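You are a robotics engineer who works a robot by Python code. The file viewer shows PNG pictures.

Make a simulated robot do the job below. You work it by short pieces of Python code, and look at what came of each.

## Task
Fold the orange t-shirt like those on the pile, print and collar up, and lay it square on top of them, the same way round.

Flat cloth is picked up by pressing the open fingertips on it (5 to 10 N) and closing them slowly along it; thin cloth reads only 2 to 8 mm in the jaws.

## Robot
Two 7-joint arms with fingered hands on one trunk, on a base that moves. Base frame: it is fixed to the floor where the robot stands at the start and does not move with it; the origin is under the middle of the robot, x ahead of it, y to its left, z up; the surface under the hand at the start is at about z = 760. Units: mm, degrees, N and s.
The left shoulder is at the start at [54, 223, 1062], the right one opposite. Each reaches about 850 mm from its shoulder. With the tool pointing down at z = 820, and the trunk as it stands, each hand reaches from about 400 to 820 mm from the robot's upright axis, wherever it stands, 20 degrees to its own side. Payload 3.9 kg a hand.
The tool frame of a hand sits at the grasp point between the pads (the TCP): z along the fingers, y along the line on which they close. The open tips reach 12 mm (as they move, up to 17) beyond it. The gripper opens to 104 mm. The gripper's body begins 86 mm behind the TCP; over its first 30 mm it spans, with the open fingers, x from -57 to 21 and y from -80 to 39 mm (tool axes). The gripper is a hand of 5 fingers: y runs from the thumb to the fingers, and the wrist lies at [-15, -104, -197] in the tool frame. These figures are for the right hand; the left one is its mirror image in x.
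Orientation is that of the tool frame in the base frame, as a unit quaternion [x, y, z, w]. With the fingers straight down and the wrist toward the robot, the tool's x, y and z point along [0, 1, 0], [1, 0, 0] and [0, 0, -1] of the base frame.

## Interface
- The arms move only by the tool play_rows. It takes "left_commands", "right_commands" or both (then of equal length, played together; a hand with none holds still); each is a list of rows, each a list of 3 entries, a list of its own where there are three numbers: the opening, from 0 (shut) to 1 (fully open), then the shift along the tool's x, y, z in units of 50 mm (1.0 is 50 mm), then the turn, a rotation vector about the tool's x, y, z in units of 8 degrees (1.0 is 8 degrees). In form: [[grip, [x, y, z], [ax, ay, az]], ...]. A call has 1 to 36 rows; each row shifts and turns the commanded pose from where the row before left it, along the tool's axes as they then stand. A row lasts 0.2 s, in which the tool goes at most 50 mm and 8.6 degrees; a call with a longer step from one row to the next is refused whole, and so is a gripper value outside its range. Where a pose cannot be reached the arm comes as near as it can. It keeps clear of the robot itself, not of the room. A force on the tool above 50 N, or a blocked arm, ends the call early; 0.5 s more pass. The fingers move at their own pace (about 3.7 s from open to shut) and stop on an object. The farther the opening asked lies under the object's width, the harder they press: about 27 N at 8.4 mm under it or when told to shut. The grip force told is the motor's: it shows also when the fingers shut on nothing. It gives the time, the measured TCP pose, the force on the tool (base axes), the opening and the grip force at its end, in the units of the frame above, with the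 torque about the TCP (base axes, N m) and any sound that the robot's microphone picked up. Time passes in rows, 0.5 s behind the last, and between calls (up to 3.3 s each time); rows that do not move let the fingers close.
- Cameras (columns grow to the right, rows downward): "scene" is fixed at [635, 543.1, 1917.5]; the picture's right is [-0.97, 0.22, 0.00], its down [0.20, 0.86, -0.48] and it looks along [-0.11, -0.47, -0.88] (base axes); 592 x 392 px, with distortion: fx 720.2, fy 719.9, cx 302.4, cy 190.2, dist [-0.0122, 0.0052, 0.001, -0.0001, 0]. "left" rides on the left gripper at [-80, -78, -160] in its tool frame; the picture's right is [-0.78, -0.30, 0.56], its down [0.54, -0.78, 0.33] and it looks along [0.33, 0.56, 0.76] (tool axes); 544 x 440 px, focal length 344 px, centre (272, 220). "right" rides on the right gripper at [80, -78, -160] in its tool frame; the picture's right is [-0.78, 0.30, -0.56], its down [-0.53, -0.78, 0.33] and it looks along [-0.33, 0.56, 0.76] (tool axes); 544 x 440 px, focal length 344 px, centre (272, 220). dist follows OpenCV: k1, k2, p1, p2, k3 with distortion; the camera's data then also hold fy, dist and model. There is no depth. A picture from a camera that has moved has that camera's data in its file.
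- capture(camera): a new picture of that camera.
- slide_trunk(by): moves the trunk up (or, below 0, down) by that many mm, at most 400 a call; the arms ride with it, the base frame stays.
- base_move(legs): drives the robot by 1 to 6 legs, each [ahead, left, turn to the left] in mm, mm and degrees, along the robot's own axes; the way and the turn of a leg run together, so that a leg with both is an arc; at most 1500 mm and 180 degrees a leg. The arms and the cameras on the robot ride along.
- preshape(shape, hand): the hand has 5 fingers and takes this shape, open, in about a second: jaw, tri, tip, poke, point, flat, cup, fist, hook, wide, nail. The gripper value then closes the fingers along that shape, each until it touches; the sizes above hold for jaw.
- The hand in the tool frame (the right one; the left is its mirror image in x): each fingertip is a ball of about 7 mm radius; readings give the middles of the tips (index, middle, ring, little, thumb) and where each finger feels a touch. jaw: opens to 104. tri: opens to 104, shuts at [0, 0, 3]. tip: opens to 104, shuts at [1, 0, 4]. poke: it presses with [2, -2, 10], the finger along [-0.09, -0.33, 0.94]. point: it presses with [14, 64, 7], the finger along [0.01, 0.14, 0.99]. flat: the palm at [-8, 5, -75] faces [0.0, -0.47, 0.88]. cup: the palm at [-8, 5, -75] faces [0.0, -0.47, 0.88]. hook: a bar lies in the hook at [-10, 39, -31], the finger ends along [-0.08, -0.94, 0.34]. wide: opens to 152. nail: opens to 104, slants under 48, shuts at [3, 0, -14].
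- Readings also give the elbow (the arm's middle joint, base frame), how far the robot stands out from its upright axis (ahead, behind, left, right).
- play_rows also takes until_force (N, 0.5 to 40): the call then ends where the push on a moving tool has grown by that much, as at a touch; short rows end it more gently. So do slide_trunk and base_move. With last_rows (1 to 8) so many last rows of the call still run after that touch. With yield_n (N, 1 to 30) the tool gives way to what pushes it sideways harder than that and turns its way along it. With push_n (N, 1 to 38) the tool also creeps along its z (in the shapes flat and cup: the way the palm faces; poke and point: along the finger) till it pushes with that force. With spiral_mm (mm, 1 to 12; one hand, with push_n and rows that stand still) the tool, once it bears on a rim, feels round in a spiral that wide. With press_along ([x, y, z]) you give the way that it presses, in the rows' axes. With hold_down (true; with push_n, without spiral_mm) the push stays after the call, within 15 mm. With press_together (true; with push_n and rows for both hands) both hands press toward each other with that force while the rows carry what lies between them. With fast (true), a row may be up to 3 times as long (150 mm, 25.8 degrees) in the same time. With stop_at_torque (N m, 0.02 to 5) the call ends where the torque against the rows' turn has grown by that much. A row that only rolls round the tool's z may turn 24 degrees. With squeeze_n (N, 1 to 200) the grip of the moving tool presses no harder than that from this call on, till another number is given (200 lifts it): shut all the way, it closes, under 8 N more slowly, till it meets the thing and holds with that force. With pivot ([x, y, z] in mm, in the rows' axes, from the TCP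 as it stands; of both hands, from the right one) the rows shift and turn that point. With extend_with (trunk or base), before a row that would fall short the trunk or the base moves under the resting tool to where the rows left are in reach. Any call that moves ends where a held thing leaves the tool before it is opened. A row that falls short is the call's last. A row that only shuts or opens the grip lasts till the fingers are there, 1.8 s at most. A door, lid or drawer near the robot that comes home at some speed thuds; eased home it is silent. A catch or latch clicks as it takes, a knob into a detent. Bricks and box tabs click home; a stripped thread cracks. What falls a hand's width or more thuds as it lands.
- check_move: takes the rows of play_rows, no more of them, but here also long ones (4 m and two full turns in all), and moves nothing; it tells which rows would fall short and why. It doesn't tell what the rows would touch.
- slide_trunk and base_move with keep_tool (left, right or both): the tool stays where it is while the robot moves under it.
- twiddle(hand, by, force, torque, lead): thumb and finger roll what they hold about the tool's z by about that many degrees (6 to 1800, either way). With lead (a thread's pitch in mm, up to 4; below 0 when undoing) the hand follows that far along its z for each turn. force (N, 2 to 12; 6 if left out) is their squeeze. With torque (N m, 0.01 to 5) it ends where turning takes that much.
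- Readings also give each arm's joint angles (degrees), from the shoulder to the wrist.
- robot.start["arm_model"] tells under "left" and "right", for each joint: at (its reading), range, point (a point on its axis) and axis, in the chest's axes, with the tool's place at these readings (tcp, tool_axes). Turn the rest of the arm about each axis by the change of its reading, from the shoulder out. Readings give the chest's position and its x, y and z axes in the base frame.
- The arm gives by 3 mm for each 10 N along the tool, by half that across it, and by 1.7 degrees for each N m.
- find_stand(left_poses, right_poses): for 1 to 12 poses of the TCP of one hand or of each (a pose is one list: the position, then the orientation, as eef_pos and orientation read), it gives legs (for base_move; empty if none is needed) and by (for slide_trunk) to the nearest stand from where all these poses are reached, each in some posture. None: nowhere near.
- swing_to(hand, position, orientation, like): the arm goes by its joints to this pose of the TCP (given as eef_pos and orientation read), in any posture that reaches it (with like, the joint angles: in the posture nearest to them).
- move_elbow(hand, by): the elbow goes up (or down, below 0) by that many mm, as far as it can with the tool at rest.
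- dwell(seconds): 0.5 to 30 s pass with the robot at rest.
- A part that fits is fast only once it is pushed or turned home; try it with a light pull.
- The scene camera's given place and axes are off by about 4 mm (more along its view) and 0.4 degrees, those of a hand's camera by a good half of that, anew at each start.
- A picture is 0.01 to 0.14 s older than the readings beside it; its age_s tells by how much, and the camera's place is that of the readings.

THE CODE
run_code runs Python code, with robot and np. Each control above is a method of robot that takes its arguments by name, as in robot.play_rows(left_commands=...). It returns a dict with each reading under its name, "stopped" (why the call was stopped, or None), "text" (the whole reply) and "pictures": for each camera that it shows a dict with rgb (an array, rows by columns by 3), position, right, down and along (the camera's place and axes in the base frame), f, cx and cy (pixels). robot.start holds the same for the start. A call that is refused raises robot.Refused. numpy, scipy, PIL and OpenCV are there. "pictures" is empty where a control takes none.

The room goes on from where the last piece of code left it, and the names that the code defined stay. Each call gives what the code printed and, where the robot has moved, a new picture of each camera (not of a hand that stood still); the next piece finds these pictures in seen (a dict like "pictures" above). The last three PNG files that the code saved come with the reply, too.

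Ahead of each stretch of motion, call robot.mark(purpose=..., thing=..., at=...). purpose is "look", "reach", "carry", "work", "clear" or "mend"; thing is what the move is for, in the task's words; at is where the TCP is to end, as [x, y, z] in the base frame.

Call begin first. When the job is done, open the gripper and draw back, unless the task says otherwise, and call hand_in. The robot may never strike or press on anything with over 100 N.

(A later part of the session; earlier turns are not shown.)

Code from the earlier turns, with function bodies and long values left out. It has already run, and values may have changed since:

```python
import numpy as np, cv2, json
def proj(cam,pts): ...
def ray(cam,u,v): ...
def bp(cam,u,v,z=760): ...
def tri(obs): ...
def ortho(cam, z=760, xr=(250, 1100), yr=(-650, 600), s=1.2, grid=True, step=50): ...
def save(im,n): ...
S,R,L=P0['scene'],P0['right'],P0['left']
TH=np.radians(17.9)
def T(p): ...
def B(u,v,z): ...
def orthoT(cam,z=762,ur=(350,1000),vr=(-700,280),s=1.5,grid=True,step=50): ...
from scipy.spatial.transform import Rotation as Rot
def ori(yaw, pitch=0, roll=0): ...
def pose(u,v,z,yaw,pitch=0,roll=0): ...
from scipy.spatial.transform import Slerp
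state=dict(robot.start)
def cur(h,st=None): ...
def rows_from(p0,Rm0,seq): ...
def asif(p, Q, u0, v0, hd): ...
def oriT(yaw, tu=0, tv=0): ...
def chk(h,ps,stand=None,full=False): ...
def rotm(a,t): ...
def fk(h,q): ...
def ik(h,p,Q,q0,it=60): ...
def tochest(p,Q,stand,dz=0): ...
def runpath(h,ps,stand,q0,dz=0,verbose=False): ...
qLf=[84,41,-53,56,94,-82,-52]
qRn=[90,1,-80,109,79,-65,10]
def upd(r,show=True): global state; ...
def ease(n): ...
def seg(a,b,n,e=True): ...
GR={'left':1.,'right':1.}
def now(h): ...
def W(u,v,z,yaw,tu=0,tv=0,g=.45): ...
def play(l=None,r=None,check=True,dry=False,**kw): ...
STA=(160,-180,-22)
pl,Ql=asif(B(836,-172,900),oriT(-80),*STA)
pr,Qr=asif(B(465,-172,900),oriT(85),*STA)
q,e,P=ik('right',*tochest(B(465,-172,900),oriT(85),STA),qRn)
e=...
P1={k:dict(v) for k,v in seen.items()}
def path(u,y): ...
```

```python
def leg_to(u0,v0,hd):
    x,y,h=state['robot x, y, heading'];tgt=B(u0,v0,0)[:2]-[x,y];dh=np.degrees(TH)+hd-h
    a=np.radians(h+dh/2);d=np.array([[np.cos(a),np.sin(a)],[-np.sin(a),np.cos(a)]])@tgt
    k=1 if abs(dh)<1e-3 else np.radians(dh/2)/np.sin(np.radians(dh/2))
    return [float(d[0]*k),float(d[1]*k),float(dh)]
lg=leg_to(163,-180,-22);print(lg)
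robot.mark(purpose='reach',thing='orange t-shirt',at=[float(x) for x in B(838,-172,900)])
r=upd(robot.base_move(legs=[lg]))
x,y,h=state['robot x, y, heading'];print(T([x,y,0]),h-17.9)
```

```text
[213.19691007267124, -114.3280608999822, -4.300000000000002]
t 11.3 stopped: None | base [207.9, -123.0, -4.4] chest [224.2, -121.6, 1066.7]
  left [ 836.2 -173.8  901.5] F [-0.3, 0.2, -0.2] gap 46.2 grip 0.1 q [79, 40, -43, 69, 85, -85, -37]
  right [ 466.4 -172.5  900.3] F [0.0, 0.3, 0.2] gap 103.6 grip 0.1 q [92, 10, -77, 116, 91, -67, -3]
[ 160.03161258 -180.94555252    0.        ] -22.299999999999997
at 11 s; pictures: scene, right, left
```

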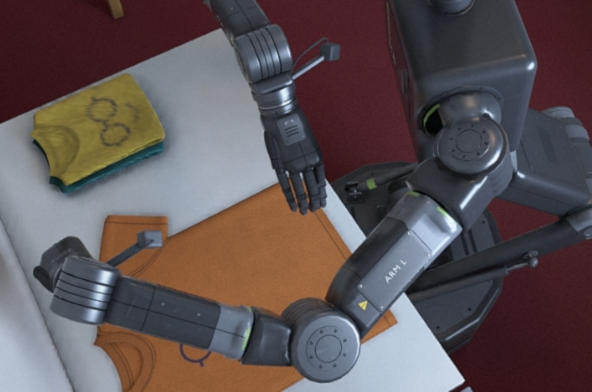

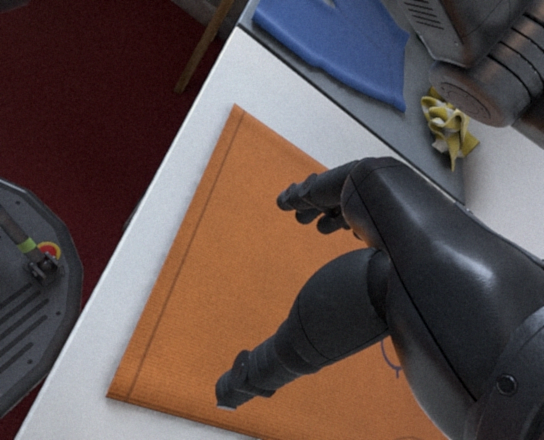

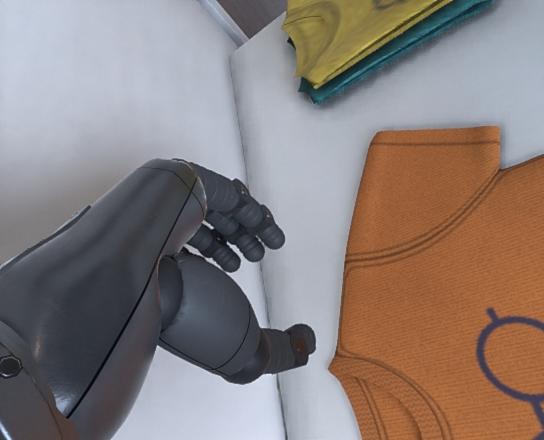

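```python
P2={k:dict(v) for k,v in seen.items()}
save(np.hstack([orthoT(P2['left'],763,(400,960),(-480,0),1.8),orthoT(P2['right'],763,(400,960),(-330,150),1.8)]),'a')
for n,o in {'slvRup':[(P2['left'],376,131),(R,218.3,152)],'slvRlow':[(P2['left'],499.5,126),(R,177.7,187.3)],'neckR':[(P2['left'],328.5,369),(R,105,41.3)],'hemR':[(P2['right'],106.5,397),(R,108.7,368)]}.items():
    p,e=tri(o);print(n,T(p).round(1),e)
print(T(bp(P2['right'],234.5,103.5,763)),T(bp(P2['right'],106.5,397,763)))
```

```text
slvRup [ 771.  -342.5  766.2] [array([-0.6, -0.5]), array([-0.5,  0.2])]
slvRlow [ 681.9 -286.7  767.4] [array([-1.9, -1.5]), array([-1.4,  0.3])]
neckR [ 881.  -139.4  767.3] [array([-1.3, -2.2]), array([-1.4, -0.2])]
hemR [ 436.  -246.7  782.8] [array([1.8, 4.5]), array([-2.9,  2.1])]
[437.00366165  83.31082956 763.        ] [ 437.52178548 -244.61284468  763.        ]
at 11 s; pictures: a.png
```

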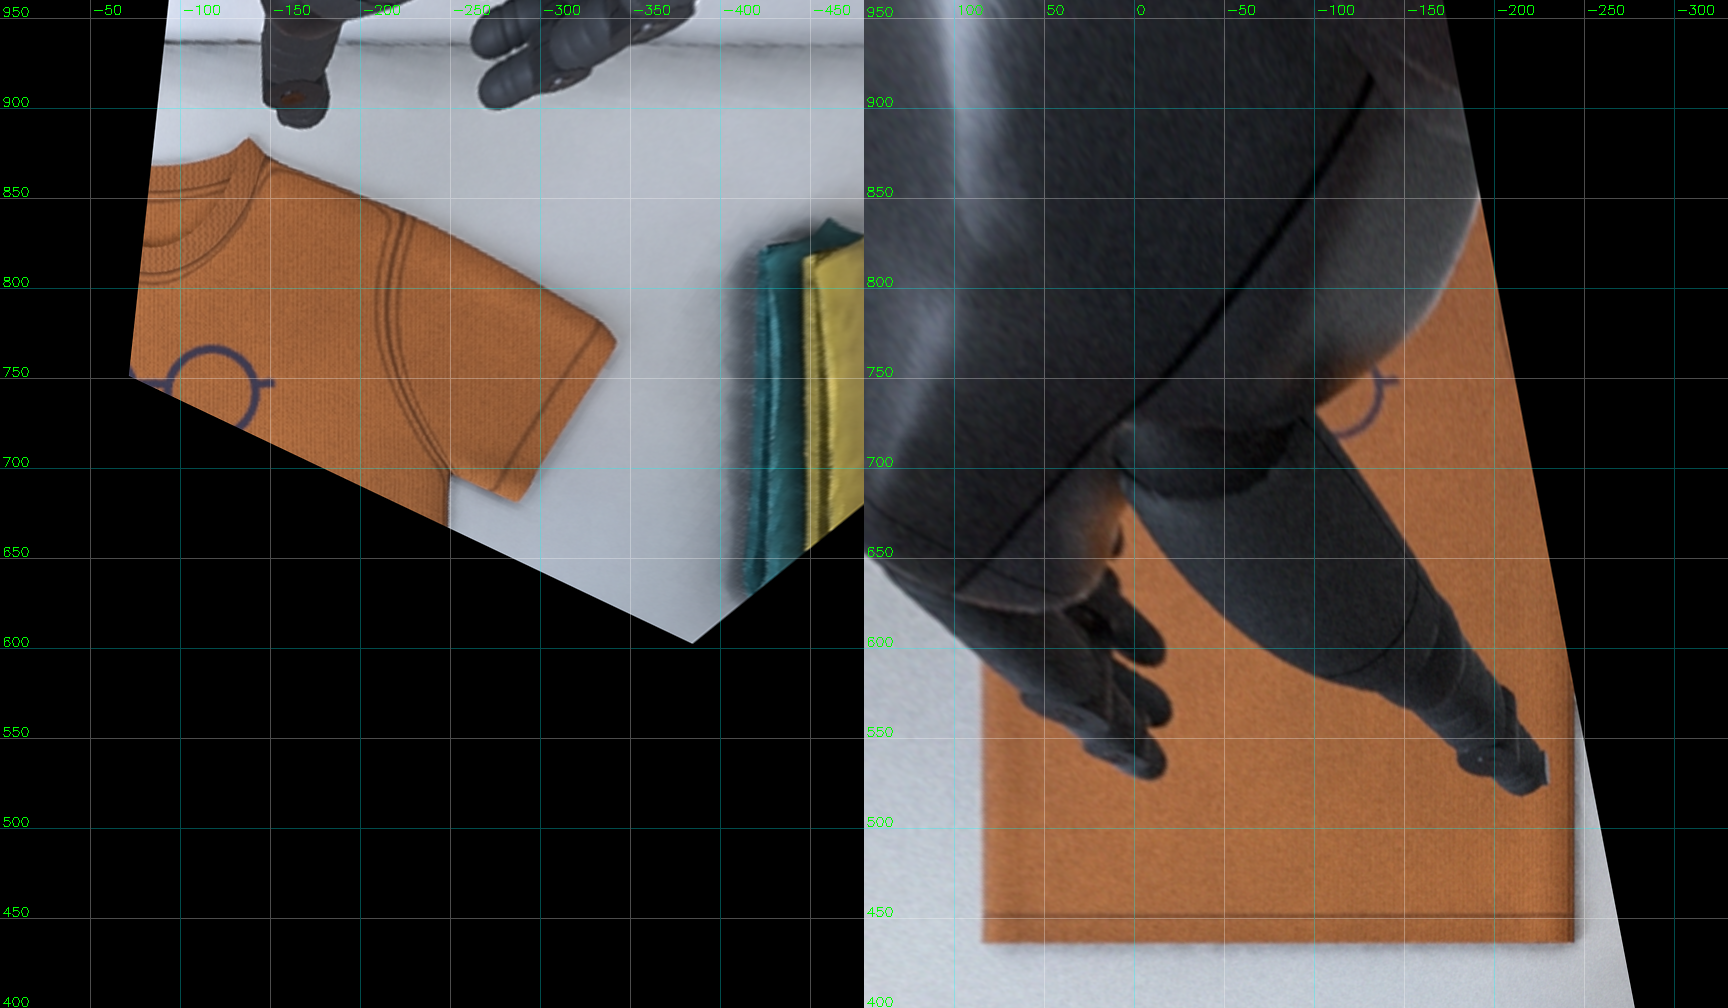

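```python
robot.mark(purpose='reach',thing='orange t-shirt',at=[float(x) for x in B(832,-173,772)])
n=8
lt=W(832,-173,783,-85,g=.5);rt=W(460,-172,783,88,g=.5)
ls=seg(now('left'),lt,n);rs=seg(now('right'),rt,n)
rs=[(p,Q,.5) for p,Q,g in rs];ls=[(p,Q,.5) for p,Q,g in ls]
r=play(l=ls+[lt]*2,r=rs+[rt]*2)
def pinch(g0,hands=('left','right'),push=7,n0=8,n1=14,n2=3,**kw):
    rows=[[g0,[0,0,0],[0,0,0]]]*n0+[[float(g0*(1-(i+1)/n1)),[0,0,0],[0,0,0]] for i in range(n1)]+[[0.,[0,0,0],[0,0,0]]]*n2
    r=robot.play_rows(**{h+'_commands':rows for h in hands},push_n=push,**kw)
    for h in hands:GR[h]=0.
    return upd(r)
if r and not r['stopped'] and abs(state['right_finger_gap']-52)<8:
    r=pinch(.5);print(r['text'])
```

```text
t 13.5 stopped: None | base [207.9, -122.9, -4.4] chest [224.2, -121.8, 1066.7]
  left [ 831.8 -172.7  782.6] F [-0.1, 0.0, 0.0] gap 50.3 grip 0.0 q [67, 38, -43, 66, 84, -76, -49]
  right [ 460.2 -172.4  782.7] F [0.1, 0.0, 0.3] gap 51.8 grip 0.0 q [80, 12, -88, 114, 79, -60, -11]
t 22.0 stopped: None | base [207.9, -122.9, -4.4] chest [223.5, -122.0, 1066.8]
  left [ 832.3 -173.7  772. ] F [0.5, 0.1, 5.8] gap 6.7 grip 26.5 q [66, 38, -43, 65, 84, -75, -50]
  right [ 461.2 -171.5  773.5] F [1.6, 1.3, 8.3] gap 5.2 grip 26.9 q [78, 12, -88, 114, 78, -59, -12]
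time_s: 22.0
left_eef_pos: [845.4, 90.5, 772.0]
left_orientation: [0.98, 0.201, 0.002, 0.001]
left_force: [0.5, 0.1, 5.8]
left_mean force: [-0.28, -0.12, 6.18]
left_torque: [-0.11, -0.03, 0.02]
left_finger_gap: 6.7
left_grasp_force: 26.5
left_shape: jaw
left_fingertips: [[-5.0, 11.3, 4.0], [9.6, 11.8, 3.2], [27.3, 6.3, 0.2], [43.2, 8.1, -11.9], [0.0, -3.3, -0.7]]
left_joint angles: [66.2, 37.8, -43.0, 64.9, 83.8, -75.3, -50.3]
left_elbow: [526.0, 267.0, 930.0]
right_eef_pos: [491.6, -21.4, 773.5]
right_orientation: [-0.137, 0.991, 0.004, 0.0]
right_force: [1.6, 1.3, 8.3]
right_mean force: [0.3, 0.49, 6.3]
right_torque: [0.07, 0.06, -0.02]
right_finger_gap: 5.2
right_grasp_force: 26.9
right_shape: jaw
right_fingertips: [[6.6, 11.1, 3.9], [-10.9, 10.7, 4.0], [-28.1, 5.3, -0.1], [-42.7, 8.6, -11.8], [1.5, -6.1, 1.5]]
right_joint angles: [78.5, 12.3, -88.3, 113.6, 77.6, -58.6, -11.8]
right_elbow: [543.0, -423.0, 949.0]
left joints allow a turn about the tool's z of: [40.0, -140.0]
right joints allow a turn about the tool's z of: [150.0, -140.0]
trunk travel left (down, up): [-184.0, 207.0]
robot x, y, heading: [207.9, -122.9, -4.4]
stands out: [680.0, 420.0, 490.0, 330.0]
chest position: [223.5, -122.0, 1066.8]
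chest axes: [[0.9851, -0.0767, -0.1542], [0.0774, 0.997, -0.0012], [0.1538, -0.0108, 0.988]]
at 22 s; pictures: scene, right, left
```

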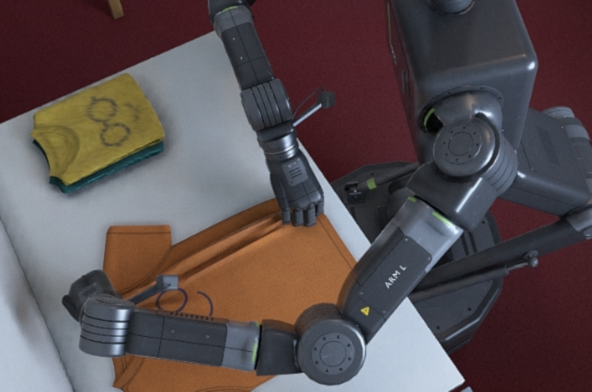

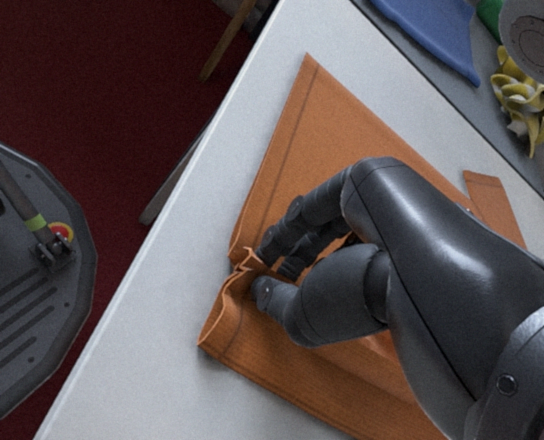

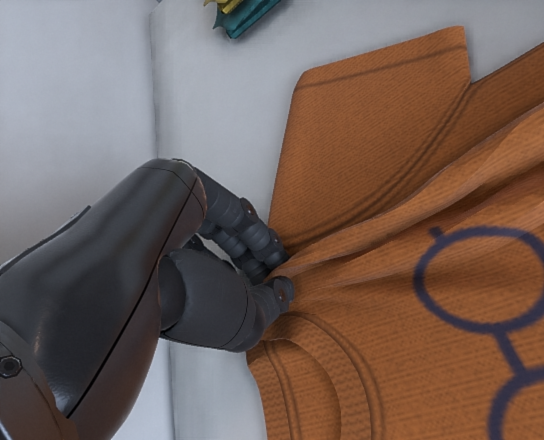

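```python
def zoom(cam,x0,y0,x1,y1,k=5): return cv2.resize(cam['rgb'][y0:y1,x0:x1],None,fx=k,fy=k,interpolation=cv2.INTER_CUBIC)
def avg(name,n=6):
    cs=[robot.capture(camera=name) for i in range(n)]
    cs=[c['pictures'][name] if 'pictures' in c else c for c in cs]
    c=dict(cs[-1]);c['rgb']=np.mean([x['rgb'] for x in cs],0).round().astype(np.uint8);return c
P3={k:dict(v) for k,v in seen.items()}
save(zoom(P3['right'],170,200,350,400,6),'a');save(zoom(P3['left'],220,150,480,400,5),'b');save(zoom(P3['scene'],60,160,380,392,4),'c')
```

```text
at 22 s; pictures: a.png, b.png, c.png
```

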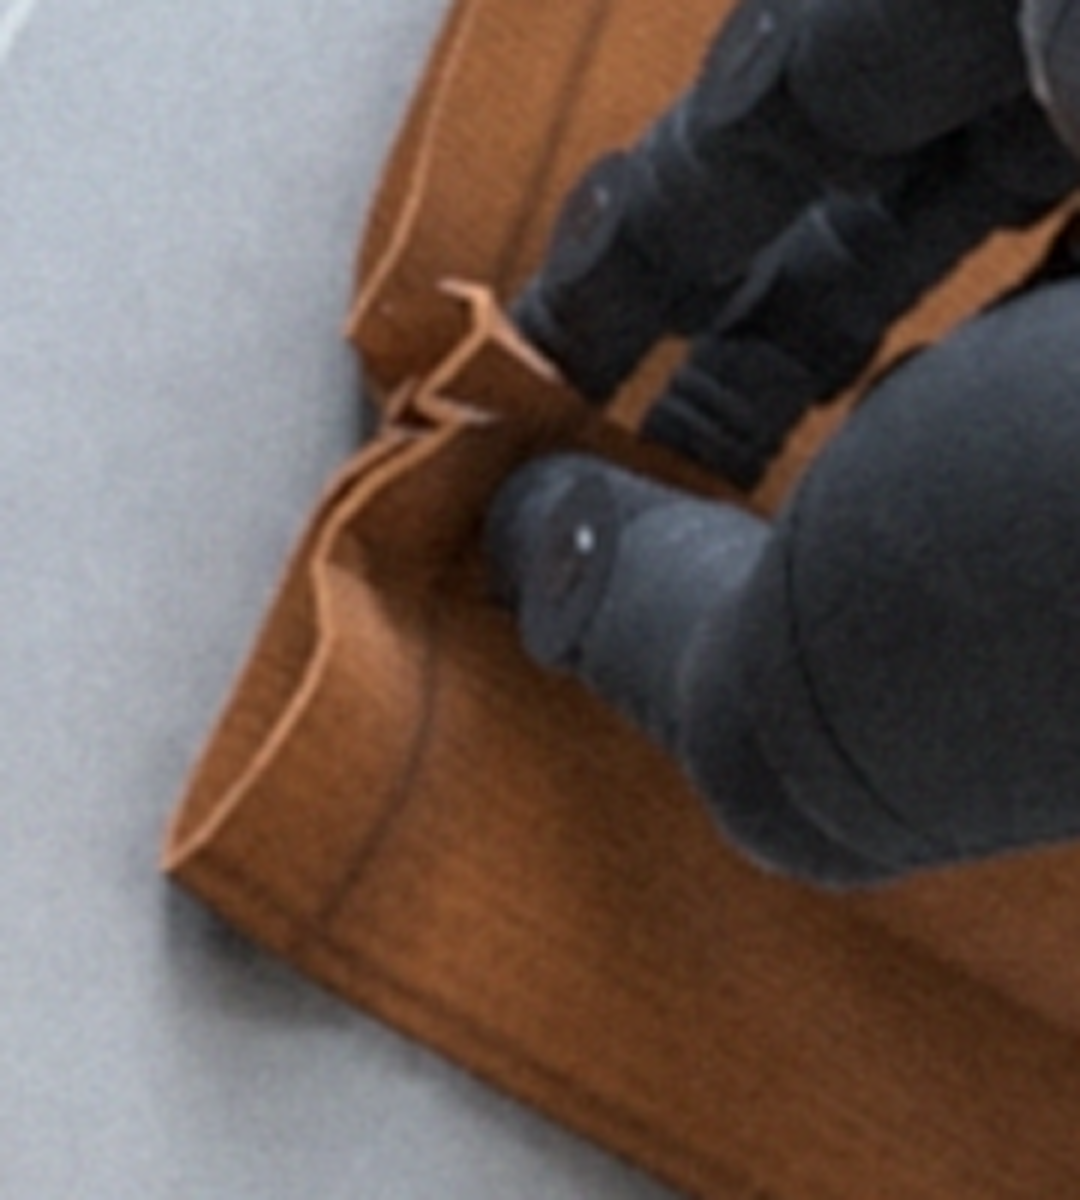

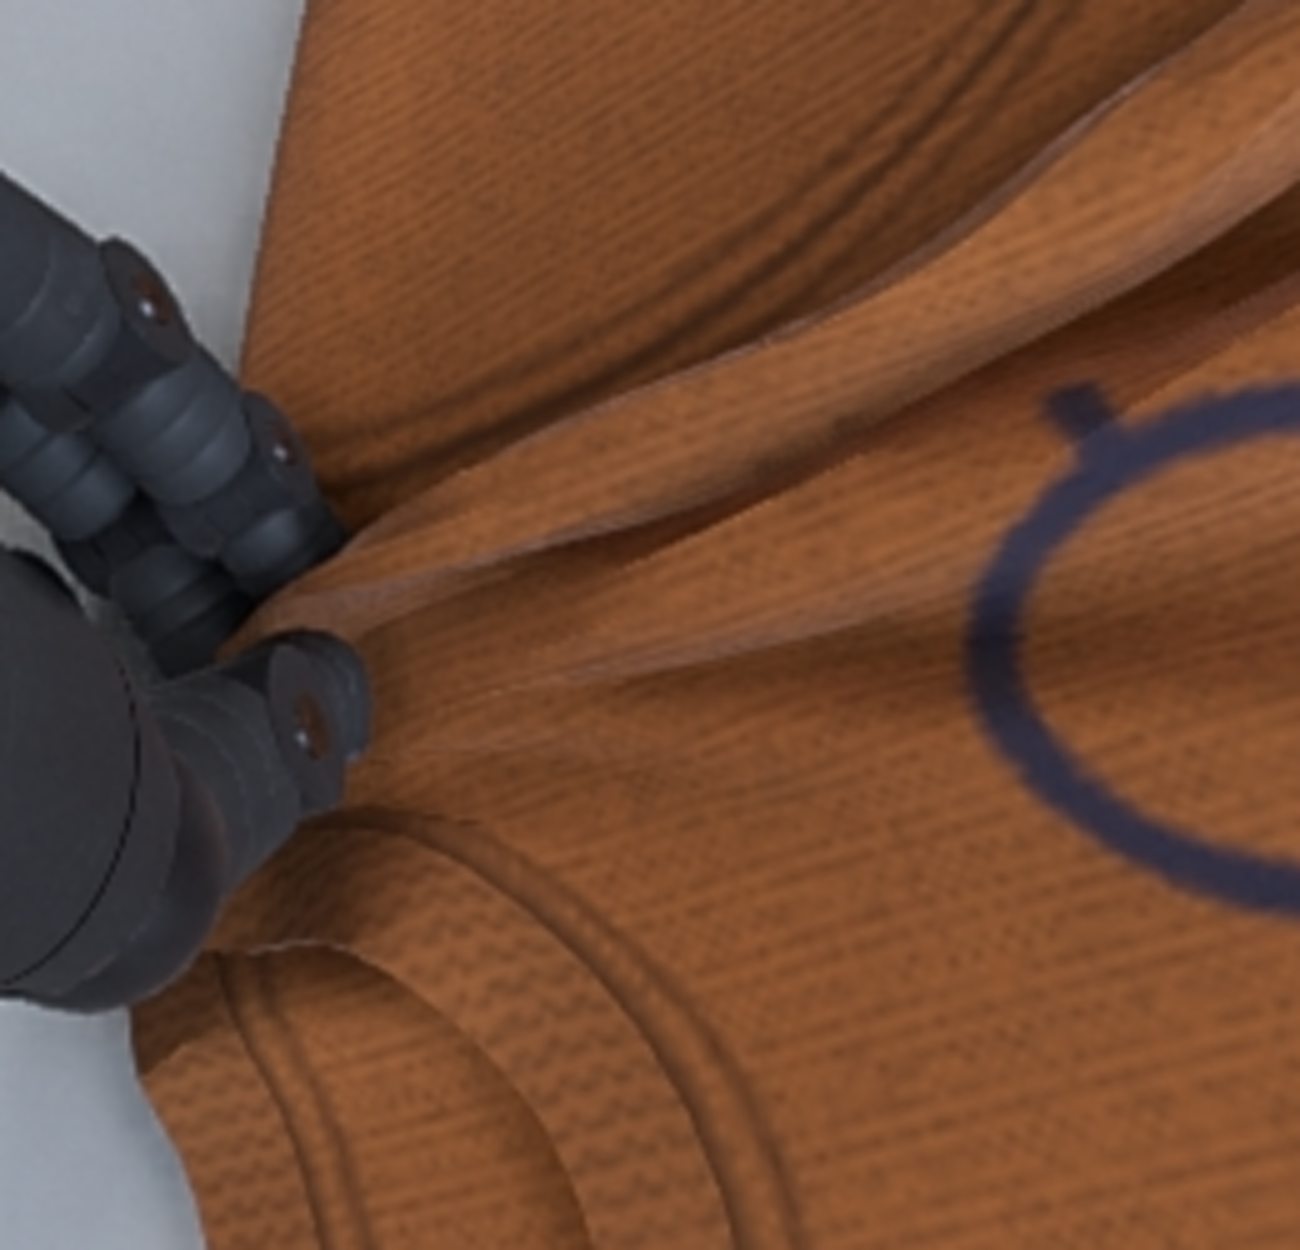

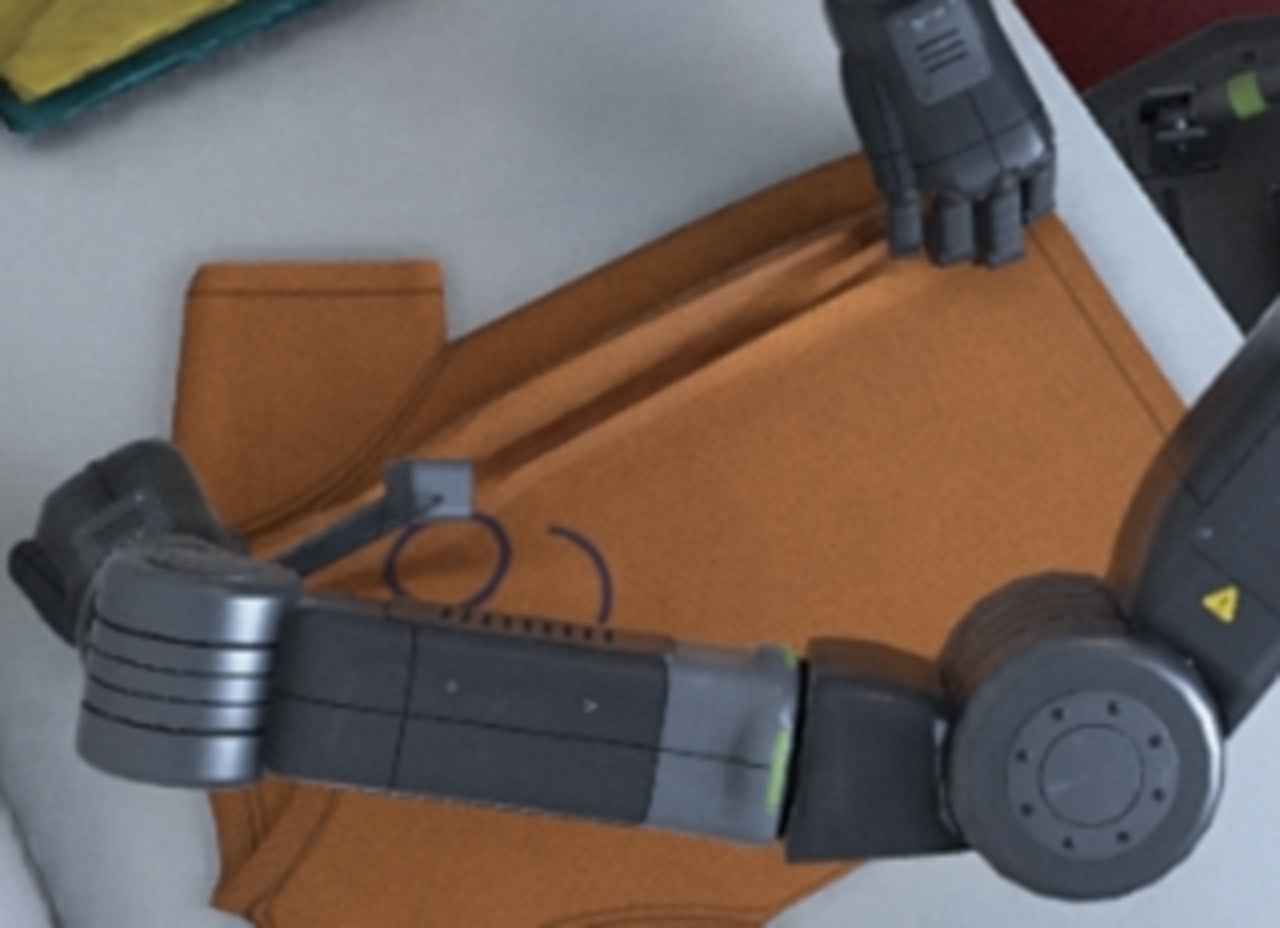

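```python
from scipy.interpolate import PchipInterpolator
def curve(h,wps,n,g=None,e=True):
    # wps: list of (u,v,z,yaw,tu,tv,g) ; begins at the present pose
    p,Q=cur(h);Ps=[p]+[B(*w[:3]) for w in wps];Qs=[Q]+[oriT(*w[3:6]) for w in wps];Gs=[GR[h]]+[w[6] for w in wps]
    return Ps,Qs,Gs
def both(lw,rw,n,e=True,s=None):
    out=[]
    cs=[curve(h,w,n) if w is not None else None for h,w in(('left',lw),('right',rw))]
    if s is None:
        d=np.max([[np.linalg.norm(c[0][i+1]-c[0][i])+2*np.degrees(Rot.from_matrix(c[1][i].T@c[1][i+1]).magnitude())+1 for i in range(len(c[0])-1)] for c in cs if c],0)
        s=np.r_[0,np.cumsum(d)]
    s=np.array(s,float)/s[-1];ts=np.clip(ease(n) if e else np.arange(1,n+1)/n,0,1)
    for c in cs:
        if c is None: out.append(None);continue
        Ps,Qs,Gs=c
        P=PchipInterpolator(s,np.array(Ps))(ts);Qm=Slerp(s,Rot.from_matrix(Qs))(ts).as_matrix();G=np.interp(ts,s,Gs)
        out.append(list(zip(P,Qm,G)))
    return out
robot.mark(purpose='work',thing='orange t-shirt',at=[float(x) for x in B(835,-85,965)])
l,r_=both([(833,-165,815,-85,0,0,0),(835,-85,965,-85,8,0,0)],[(460,-164,815,88,0,0,0),(457,-84,965,88,8,0,0)],14)
r=play(l=l,r=r_)
```

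```text
t 25.3 stopped: None | base [207.9, -122.9, -4.4] chest [223.7, -120.9, 1067.7]
  left [835.2 -84.3 961.1] F [-0.7, -0.4, -0.7] gap 6.7 grip 26.8 q [87, 43, -42, 64, 84, -101, -46]
  right [455.7 -82.6 960.3] F [0.9, 0.0, -0.4] gap 3.0 grip 27.0 q [97, -2, -74, 109, 94, -62, 0]
at 25 s; pictures: scene, right, left
```

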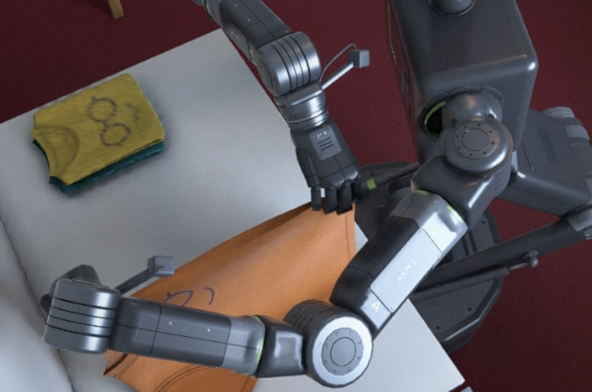

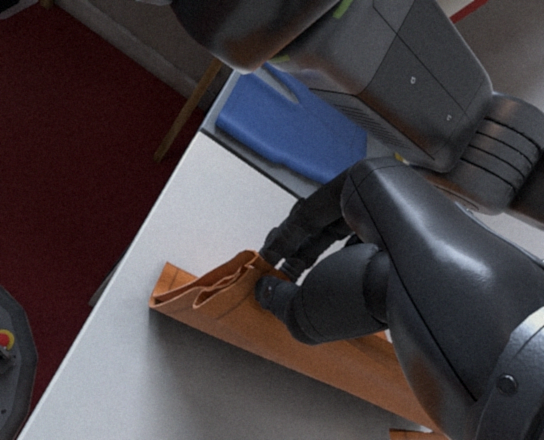

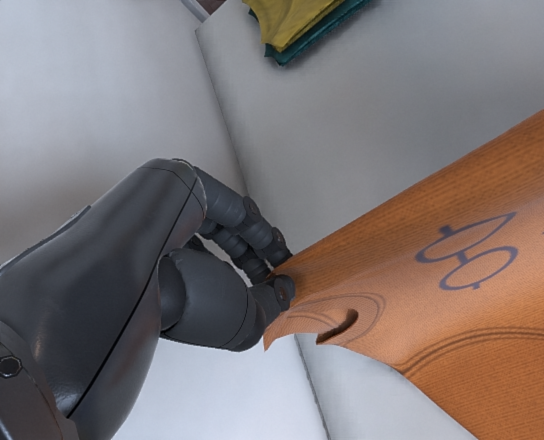

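```python
P4={k:dict(v) for k,v in seen.items()}
save(zoom(P4['right'],120,200,480,440,5),'a');save(zoom(P4['left'],220,90,544,440,4),'b');save(zoom(P4['scene'],60,160,400,392,4),'c')
print(T(bp(P4['right'],150,306,765)),T(bp(P4['right'],166,262,765)),T(bp(P4['right'],389,430,765)),T(bp(P4['right'],389,430,800)))
```

```text
[441.46633331 -45.39355716 765.        ] [436.76330753   5.68623413 765.        ] [800.22723899 -60.26605762 765.        ] [756.85027149 -72.26289228 800.        ]
at 25 s; pictures: a.png, b.png, c.png
```

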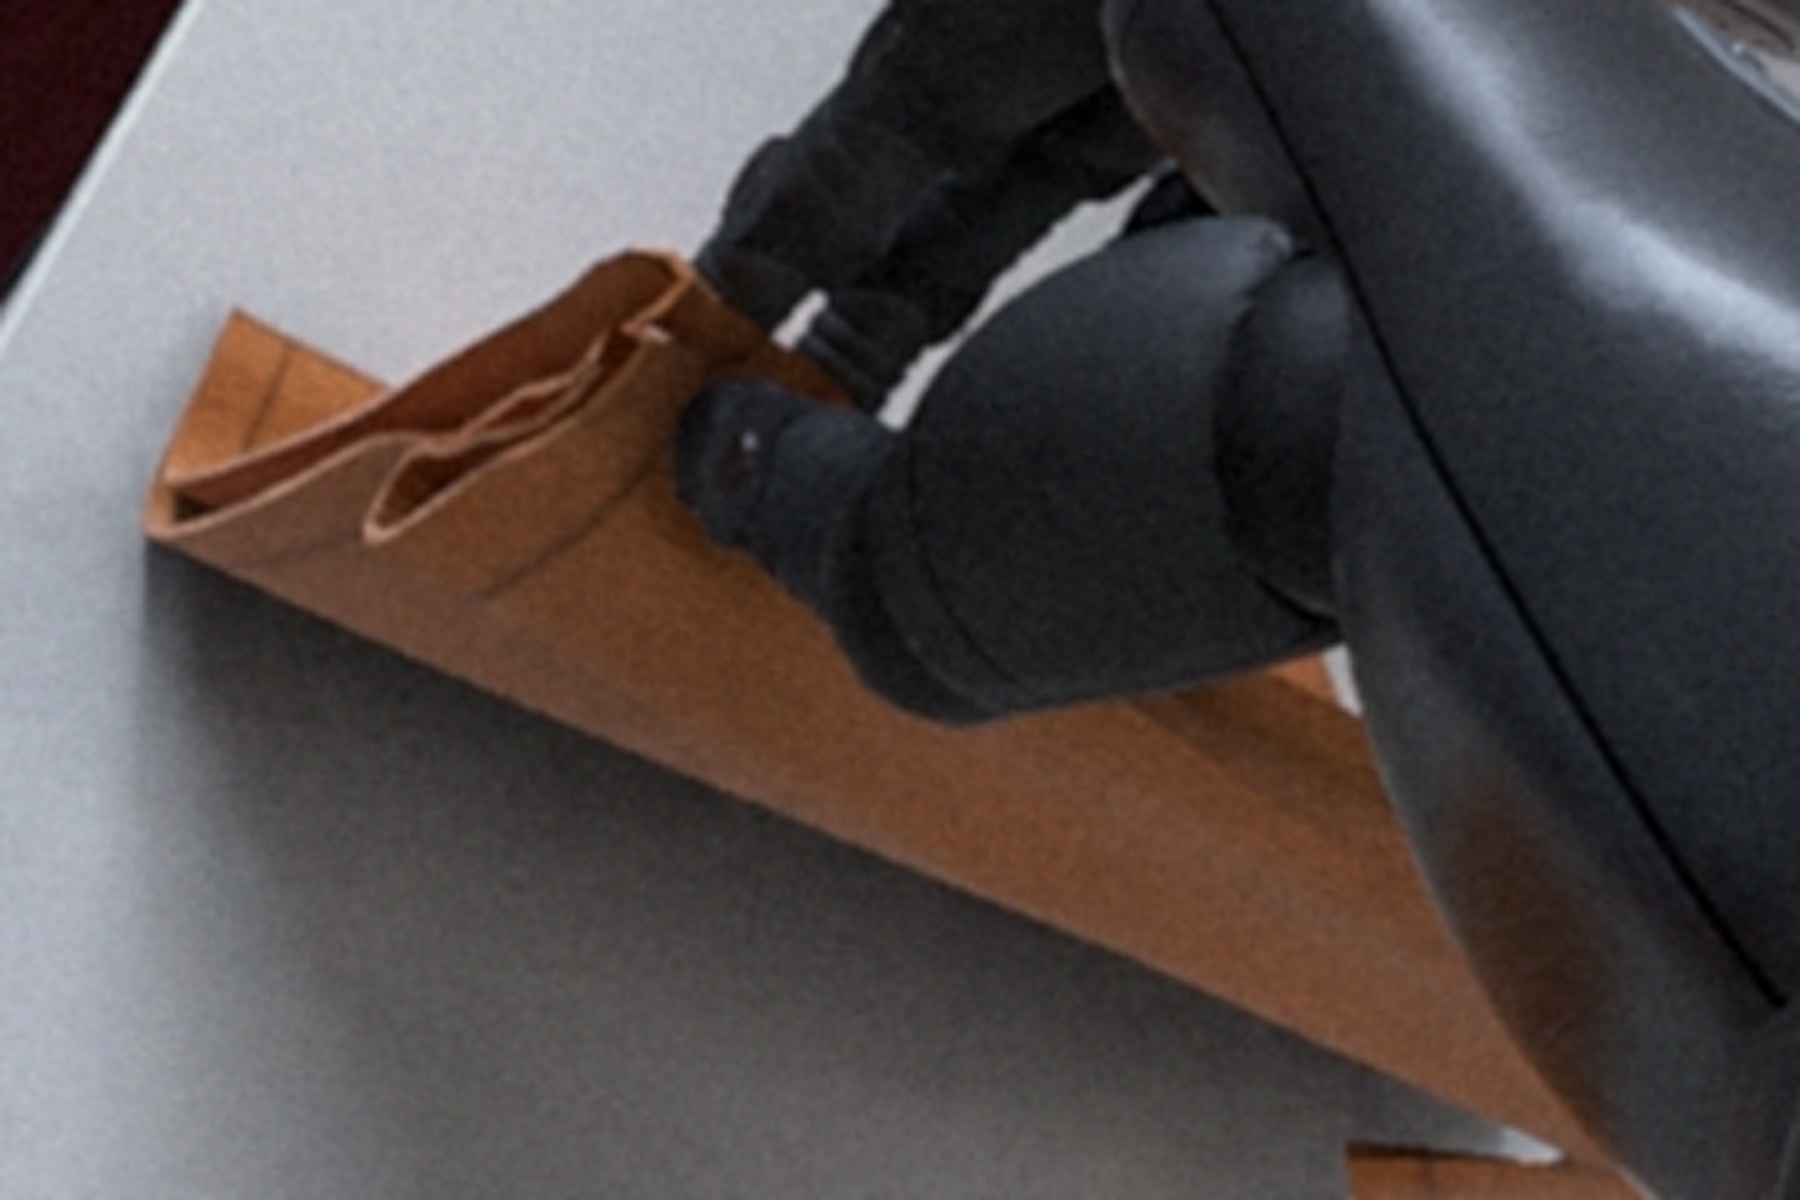

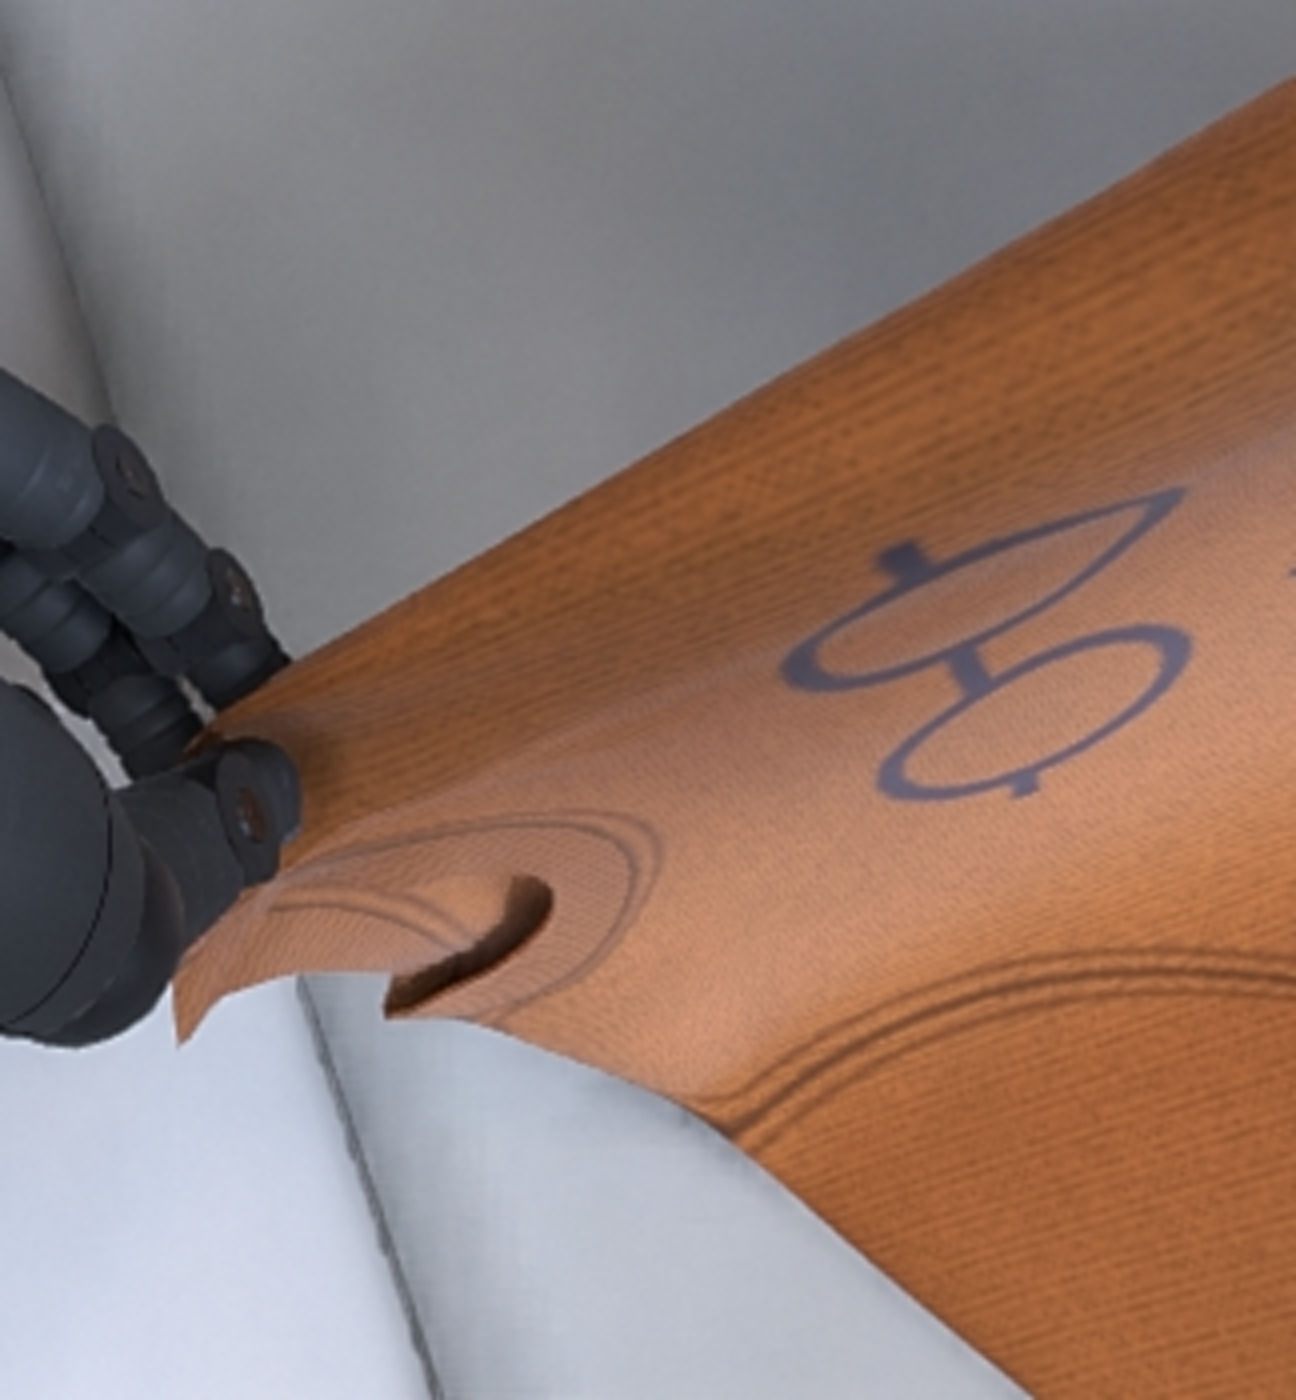

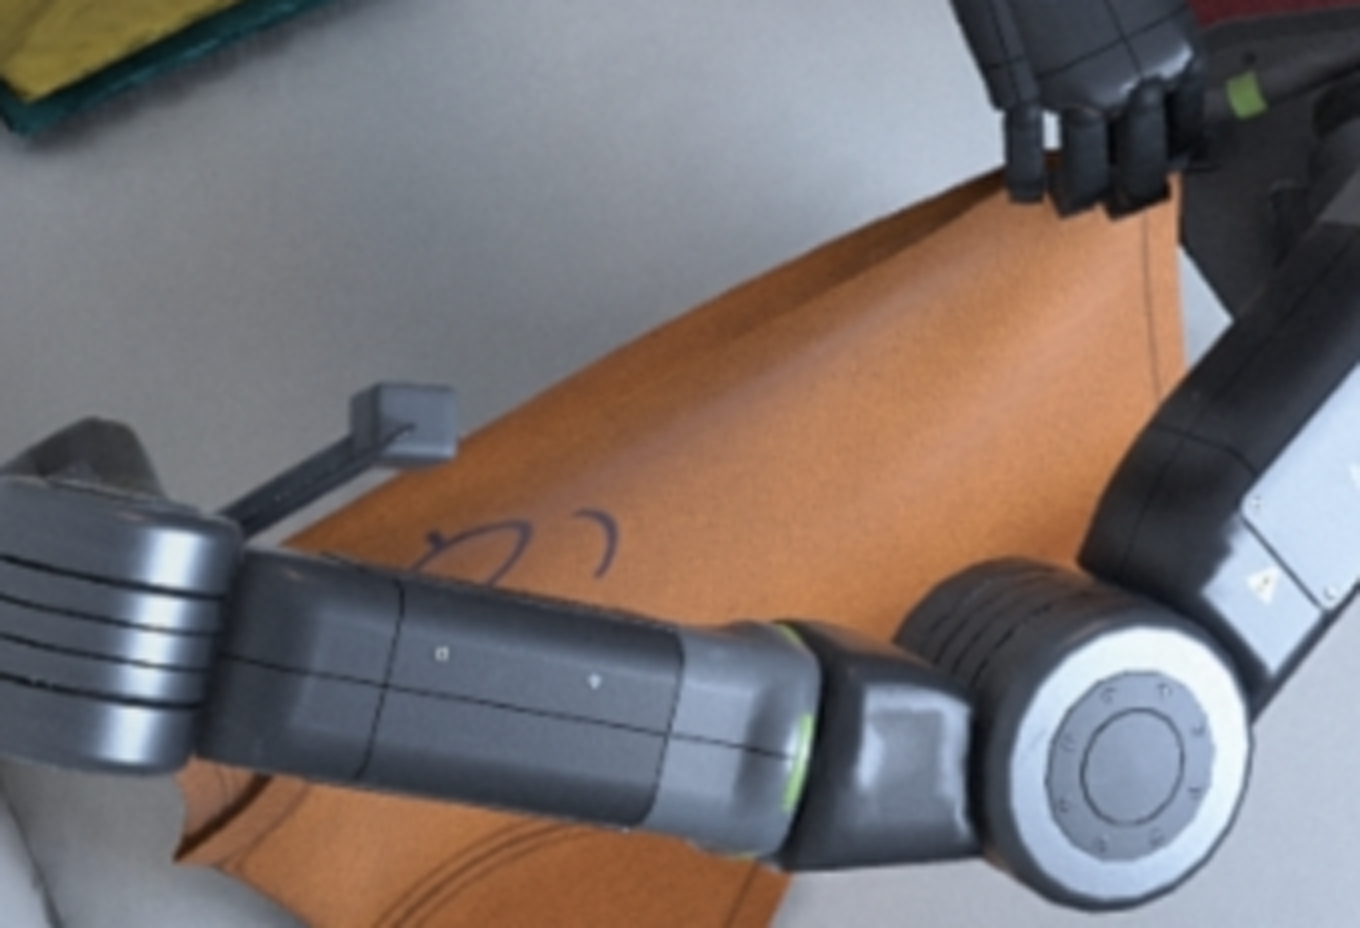

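```python
robot.mark(purpose='work',thing='orange t-shirt',at=[float(x) for x in B(835,-282,784)])
wp=[(-112,925,10),(-195,840,18),(-248,799,23),(-282,784,25)]
l,r_=both([(835.5,v,z,-85,t,0,0) for v,z,t in wp],[(456,v+1,z,88,t,0,0) for v,z,t in wp],20)
r=play(l=l,r=r_)
```

```text
t 30.5 stopped: None | base [207.9, -122.9, -4.4] chest [224.5, -123.6, 1066.6]
  left [ 836.1 -282.4  783.1] F [-1.0, -0.3, 0.0] gap 6.7 grip 26.6 q [85, 10, -59, 36, 65, -84, -43]
  right [ 455.  -282.   783.9] F [0.9, 0.6, -0.1] gap 0.7 grip 27.6 q [61, 40, -72, 115, 109, -52, -56]
at 31 s; pictures: scene, right, left
```

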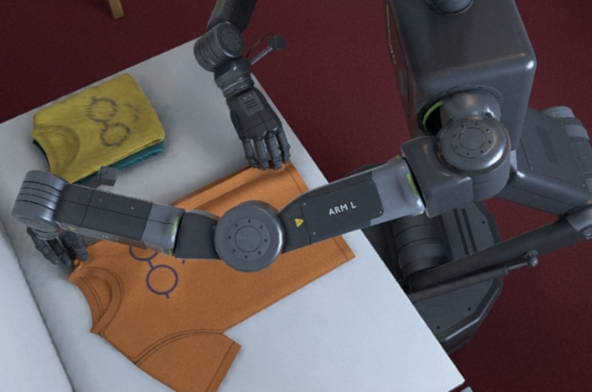

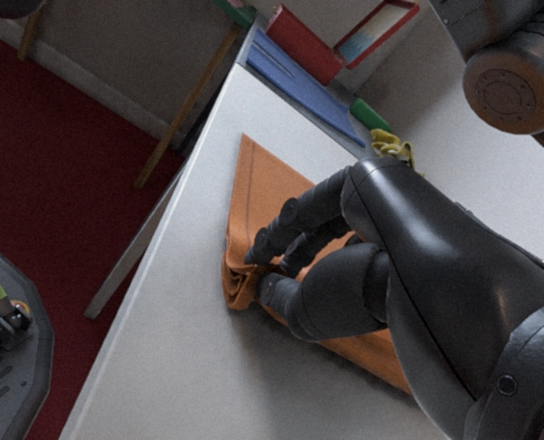

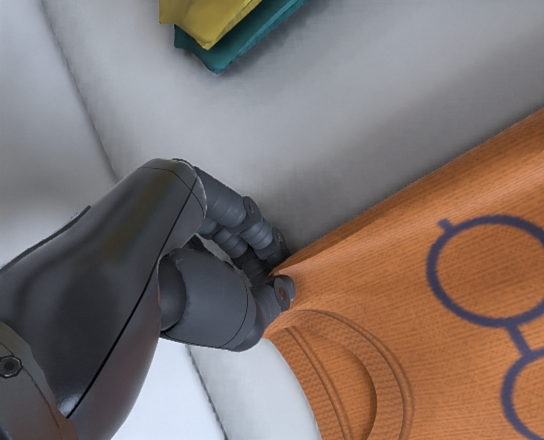

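```python
P5={k:dict(v) for k,v in seen.items()}
save(zoom(P5['right'],190,190,430,410,6),'a');save(orthoT(P5['scene'],765,(380,960),(-480,150),2),'b');save(zoom(P5['left'],220,90,544,440,4),'c')
print(r['text'])
```

```text
time_s: 30.5
left_eef_pos: [882.4, -11.8, 783.1]
left_orientation: [0.956, 0.194, -0.022, -0.217]
left_force: [-1.0, -0.3, 0.0]
left_torque: [0.07, -0.04, 0.01]
left_finger_gap: 6.7
left_grasp_force: 26.6
left_shape: jaw
left_fingertips: [[-7.0, 10.6, 4.9], [9.6, 11.8, 3.2], [26.7, 5.3, -0.2], [43.2, 8.1, -11.9], [-1.1, -2.9, 0.3]]
left_joint angles: [85.1, 10.1, -58.7, 35.6, 65.0, -84.3, -43.1]
left_elbow: [599.0, 112.0, 994.0]
right_eef_pos: [519.6, -128.5, 783.9]
right_orientation: [-0.134, 0.967, 0.212, -0.039]
right_force: [0.9, 0.6, -0.1]
right_torque: [0.01, 0.01, 0.0]
right_finger_gap: 0.7
right_grasp_force: 27.6
right_shape: jaw
right_fingertips: [[11.4, 7.7, 3.7], [-10.3, 10.9, 5.4], [-27.9, 3.9, 1.0], [-43.3, 4.5, -12.2], [-0.1, -3.0, 0.9]]
right_joint angles: [61.0, 40.1, -72.0, 115.4, 109.2, -51.7, -56.1]
right_elbow: [440.0, -561.0, 905.0]
left joints allow a turn about the tool's z of: [0.0, -120.0]
right joints allow a turn about the tool's z of: [170.0, -160.0]
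trunk travel left (down, up): [-184.0, 207.0]
robot x, y, heading: [207.9, -122.9, -4.4]
stands out: [740.0, 420.0, 340.0, 490.0]
chest position: [224.5, -123.6, 1066.6]
chest axes: [[0.9849, -0.0764, -0.1555], [0.0773, 0.997, 0.0003], [0.1551, -0.0123, 0.9878]]
at 31 s; pictures: a.png, b.png, c.png
```

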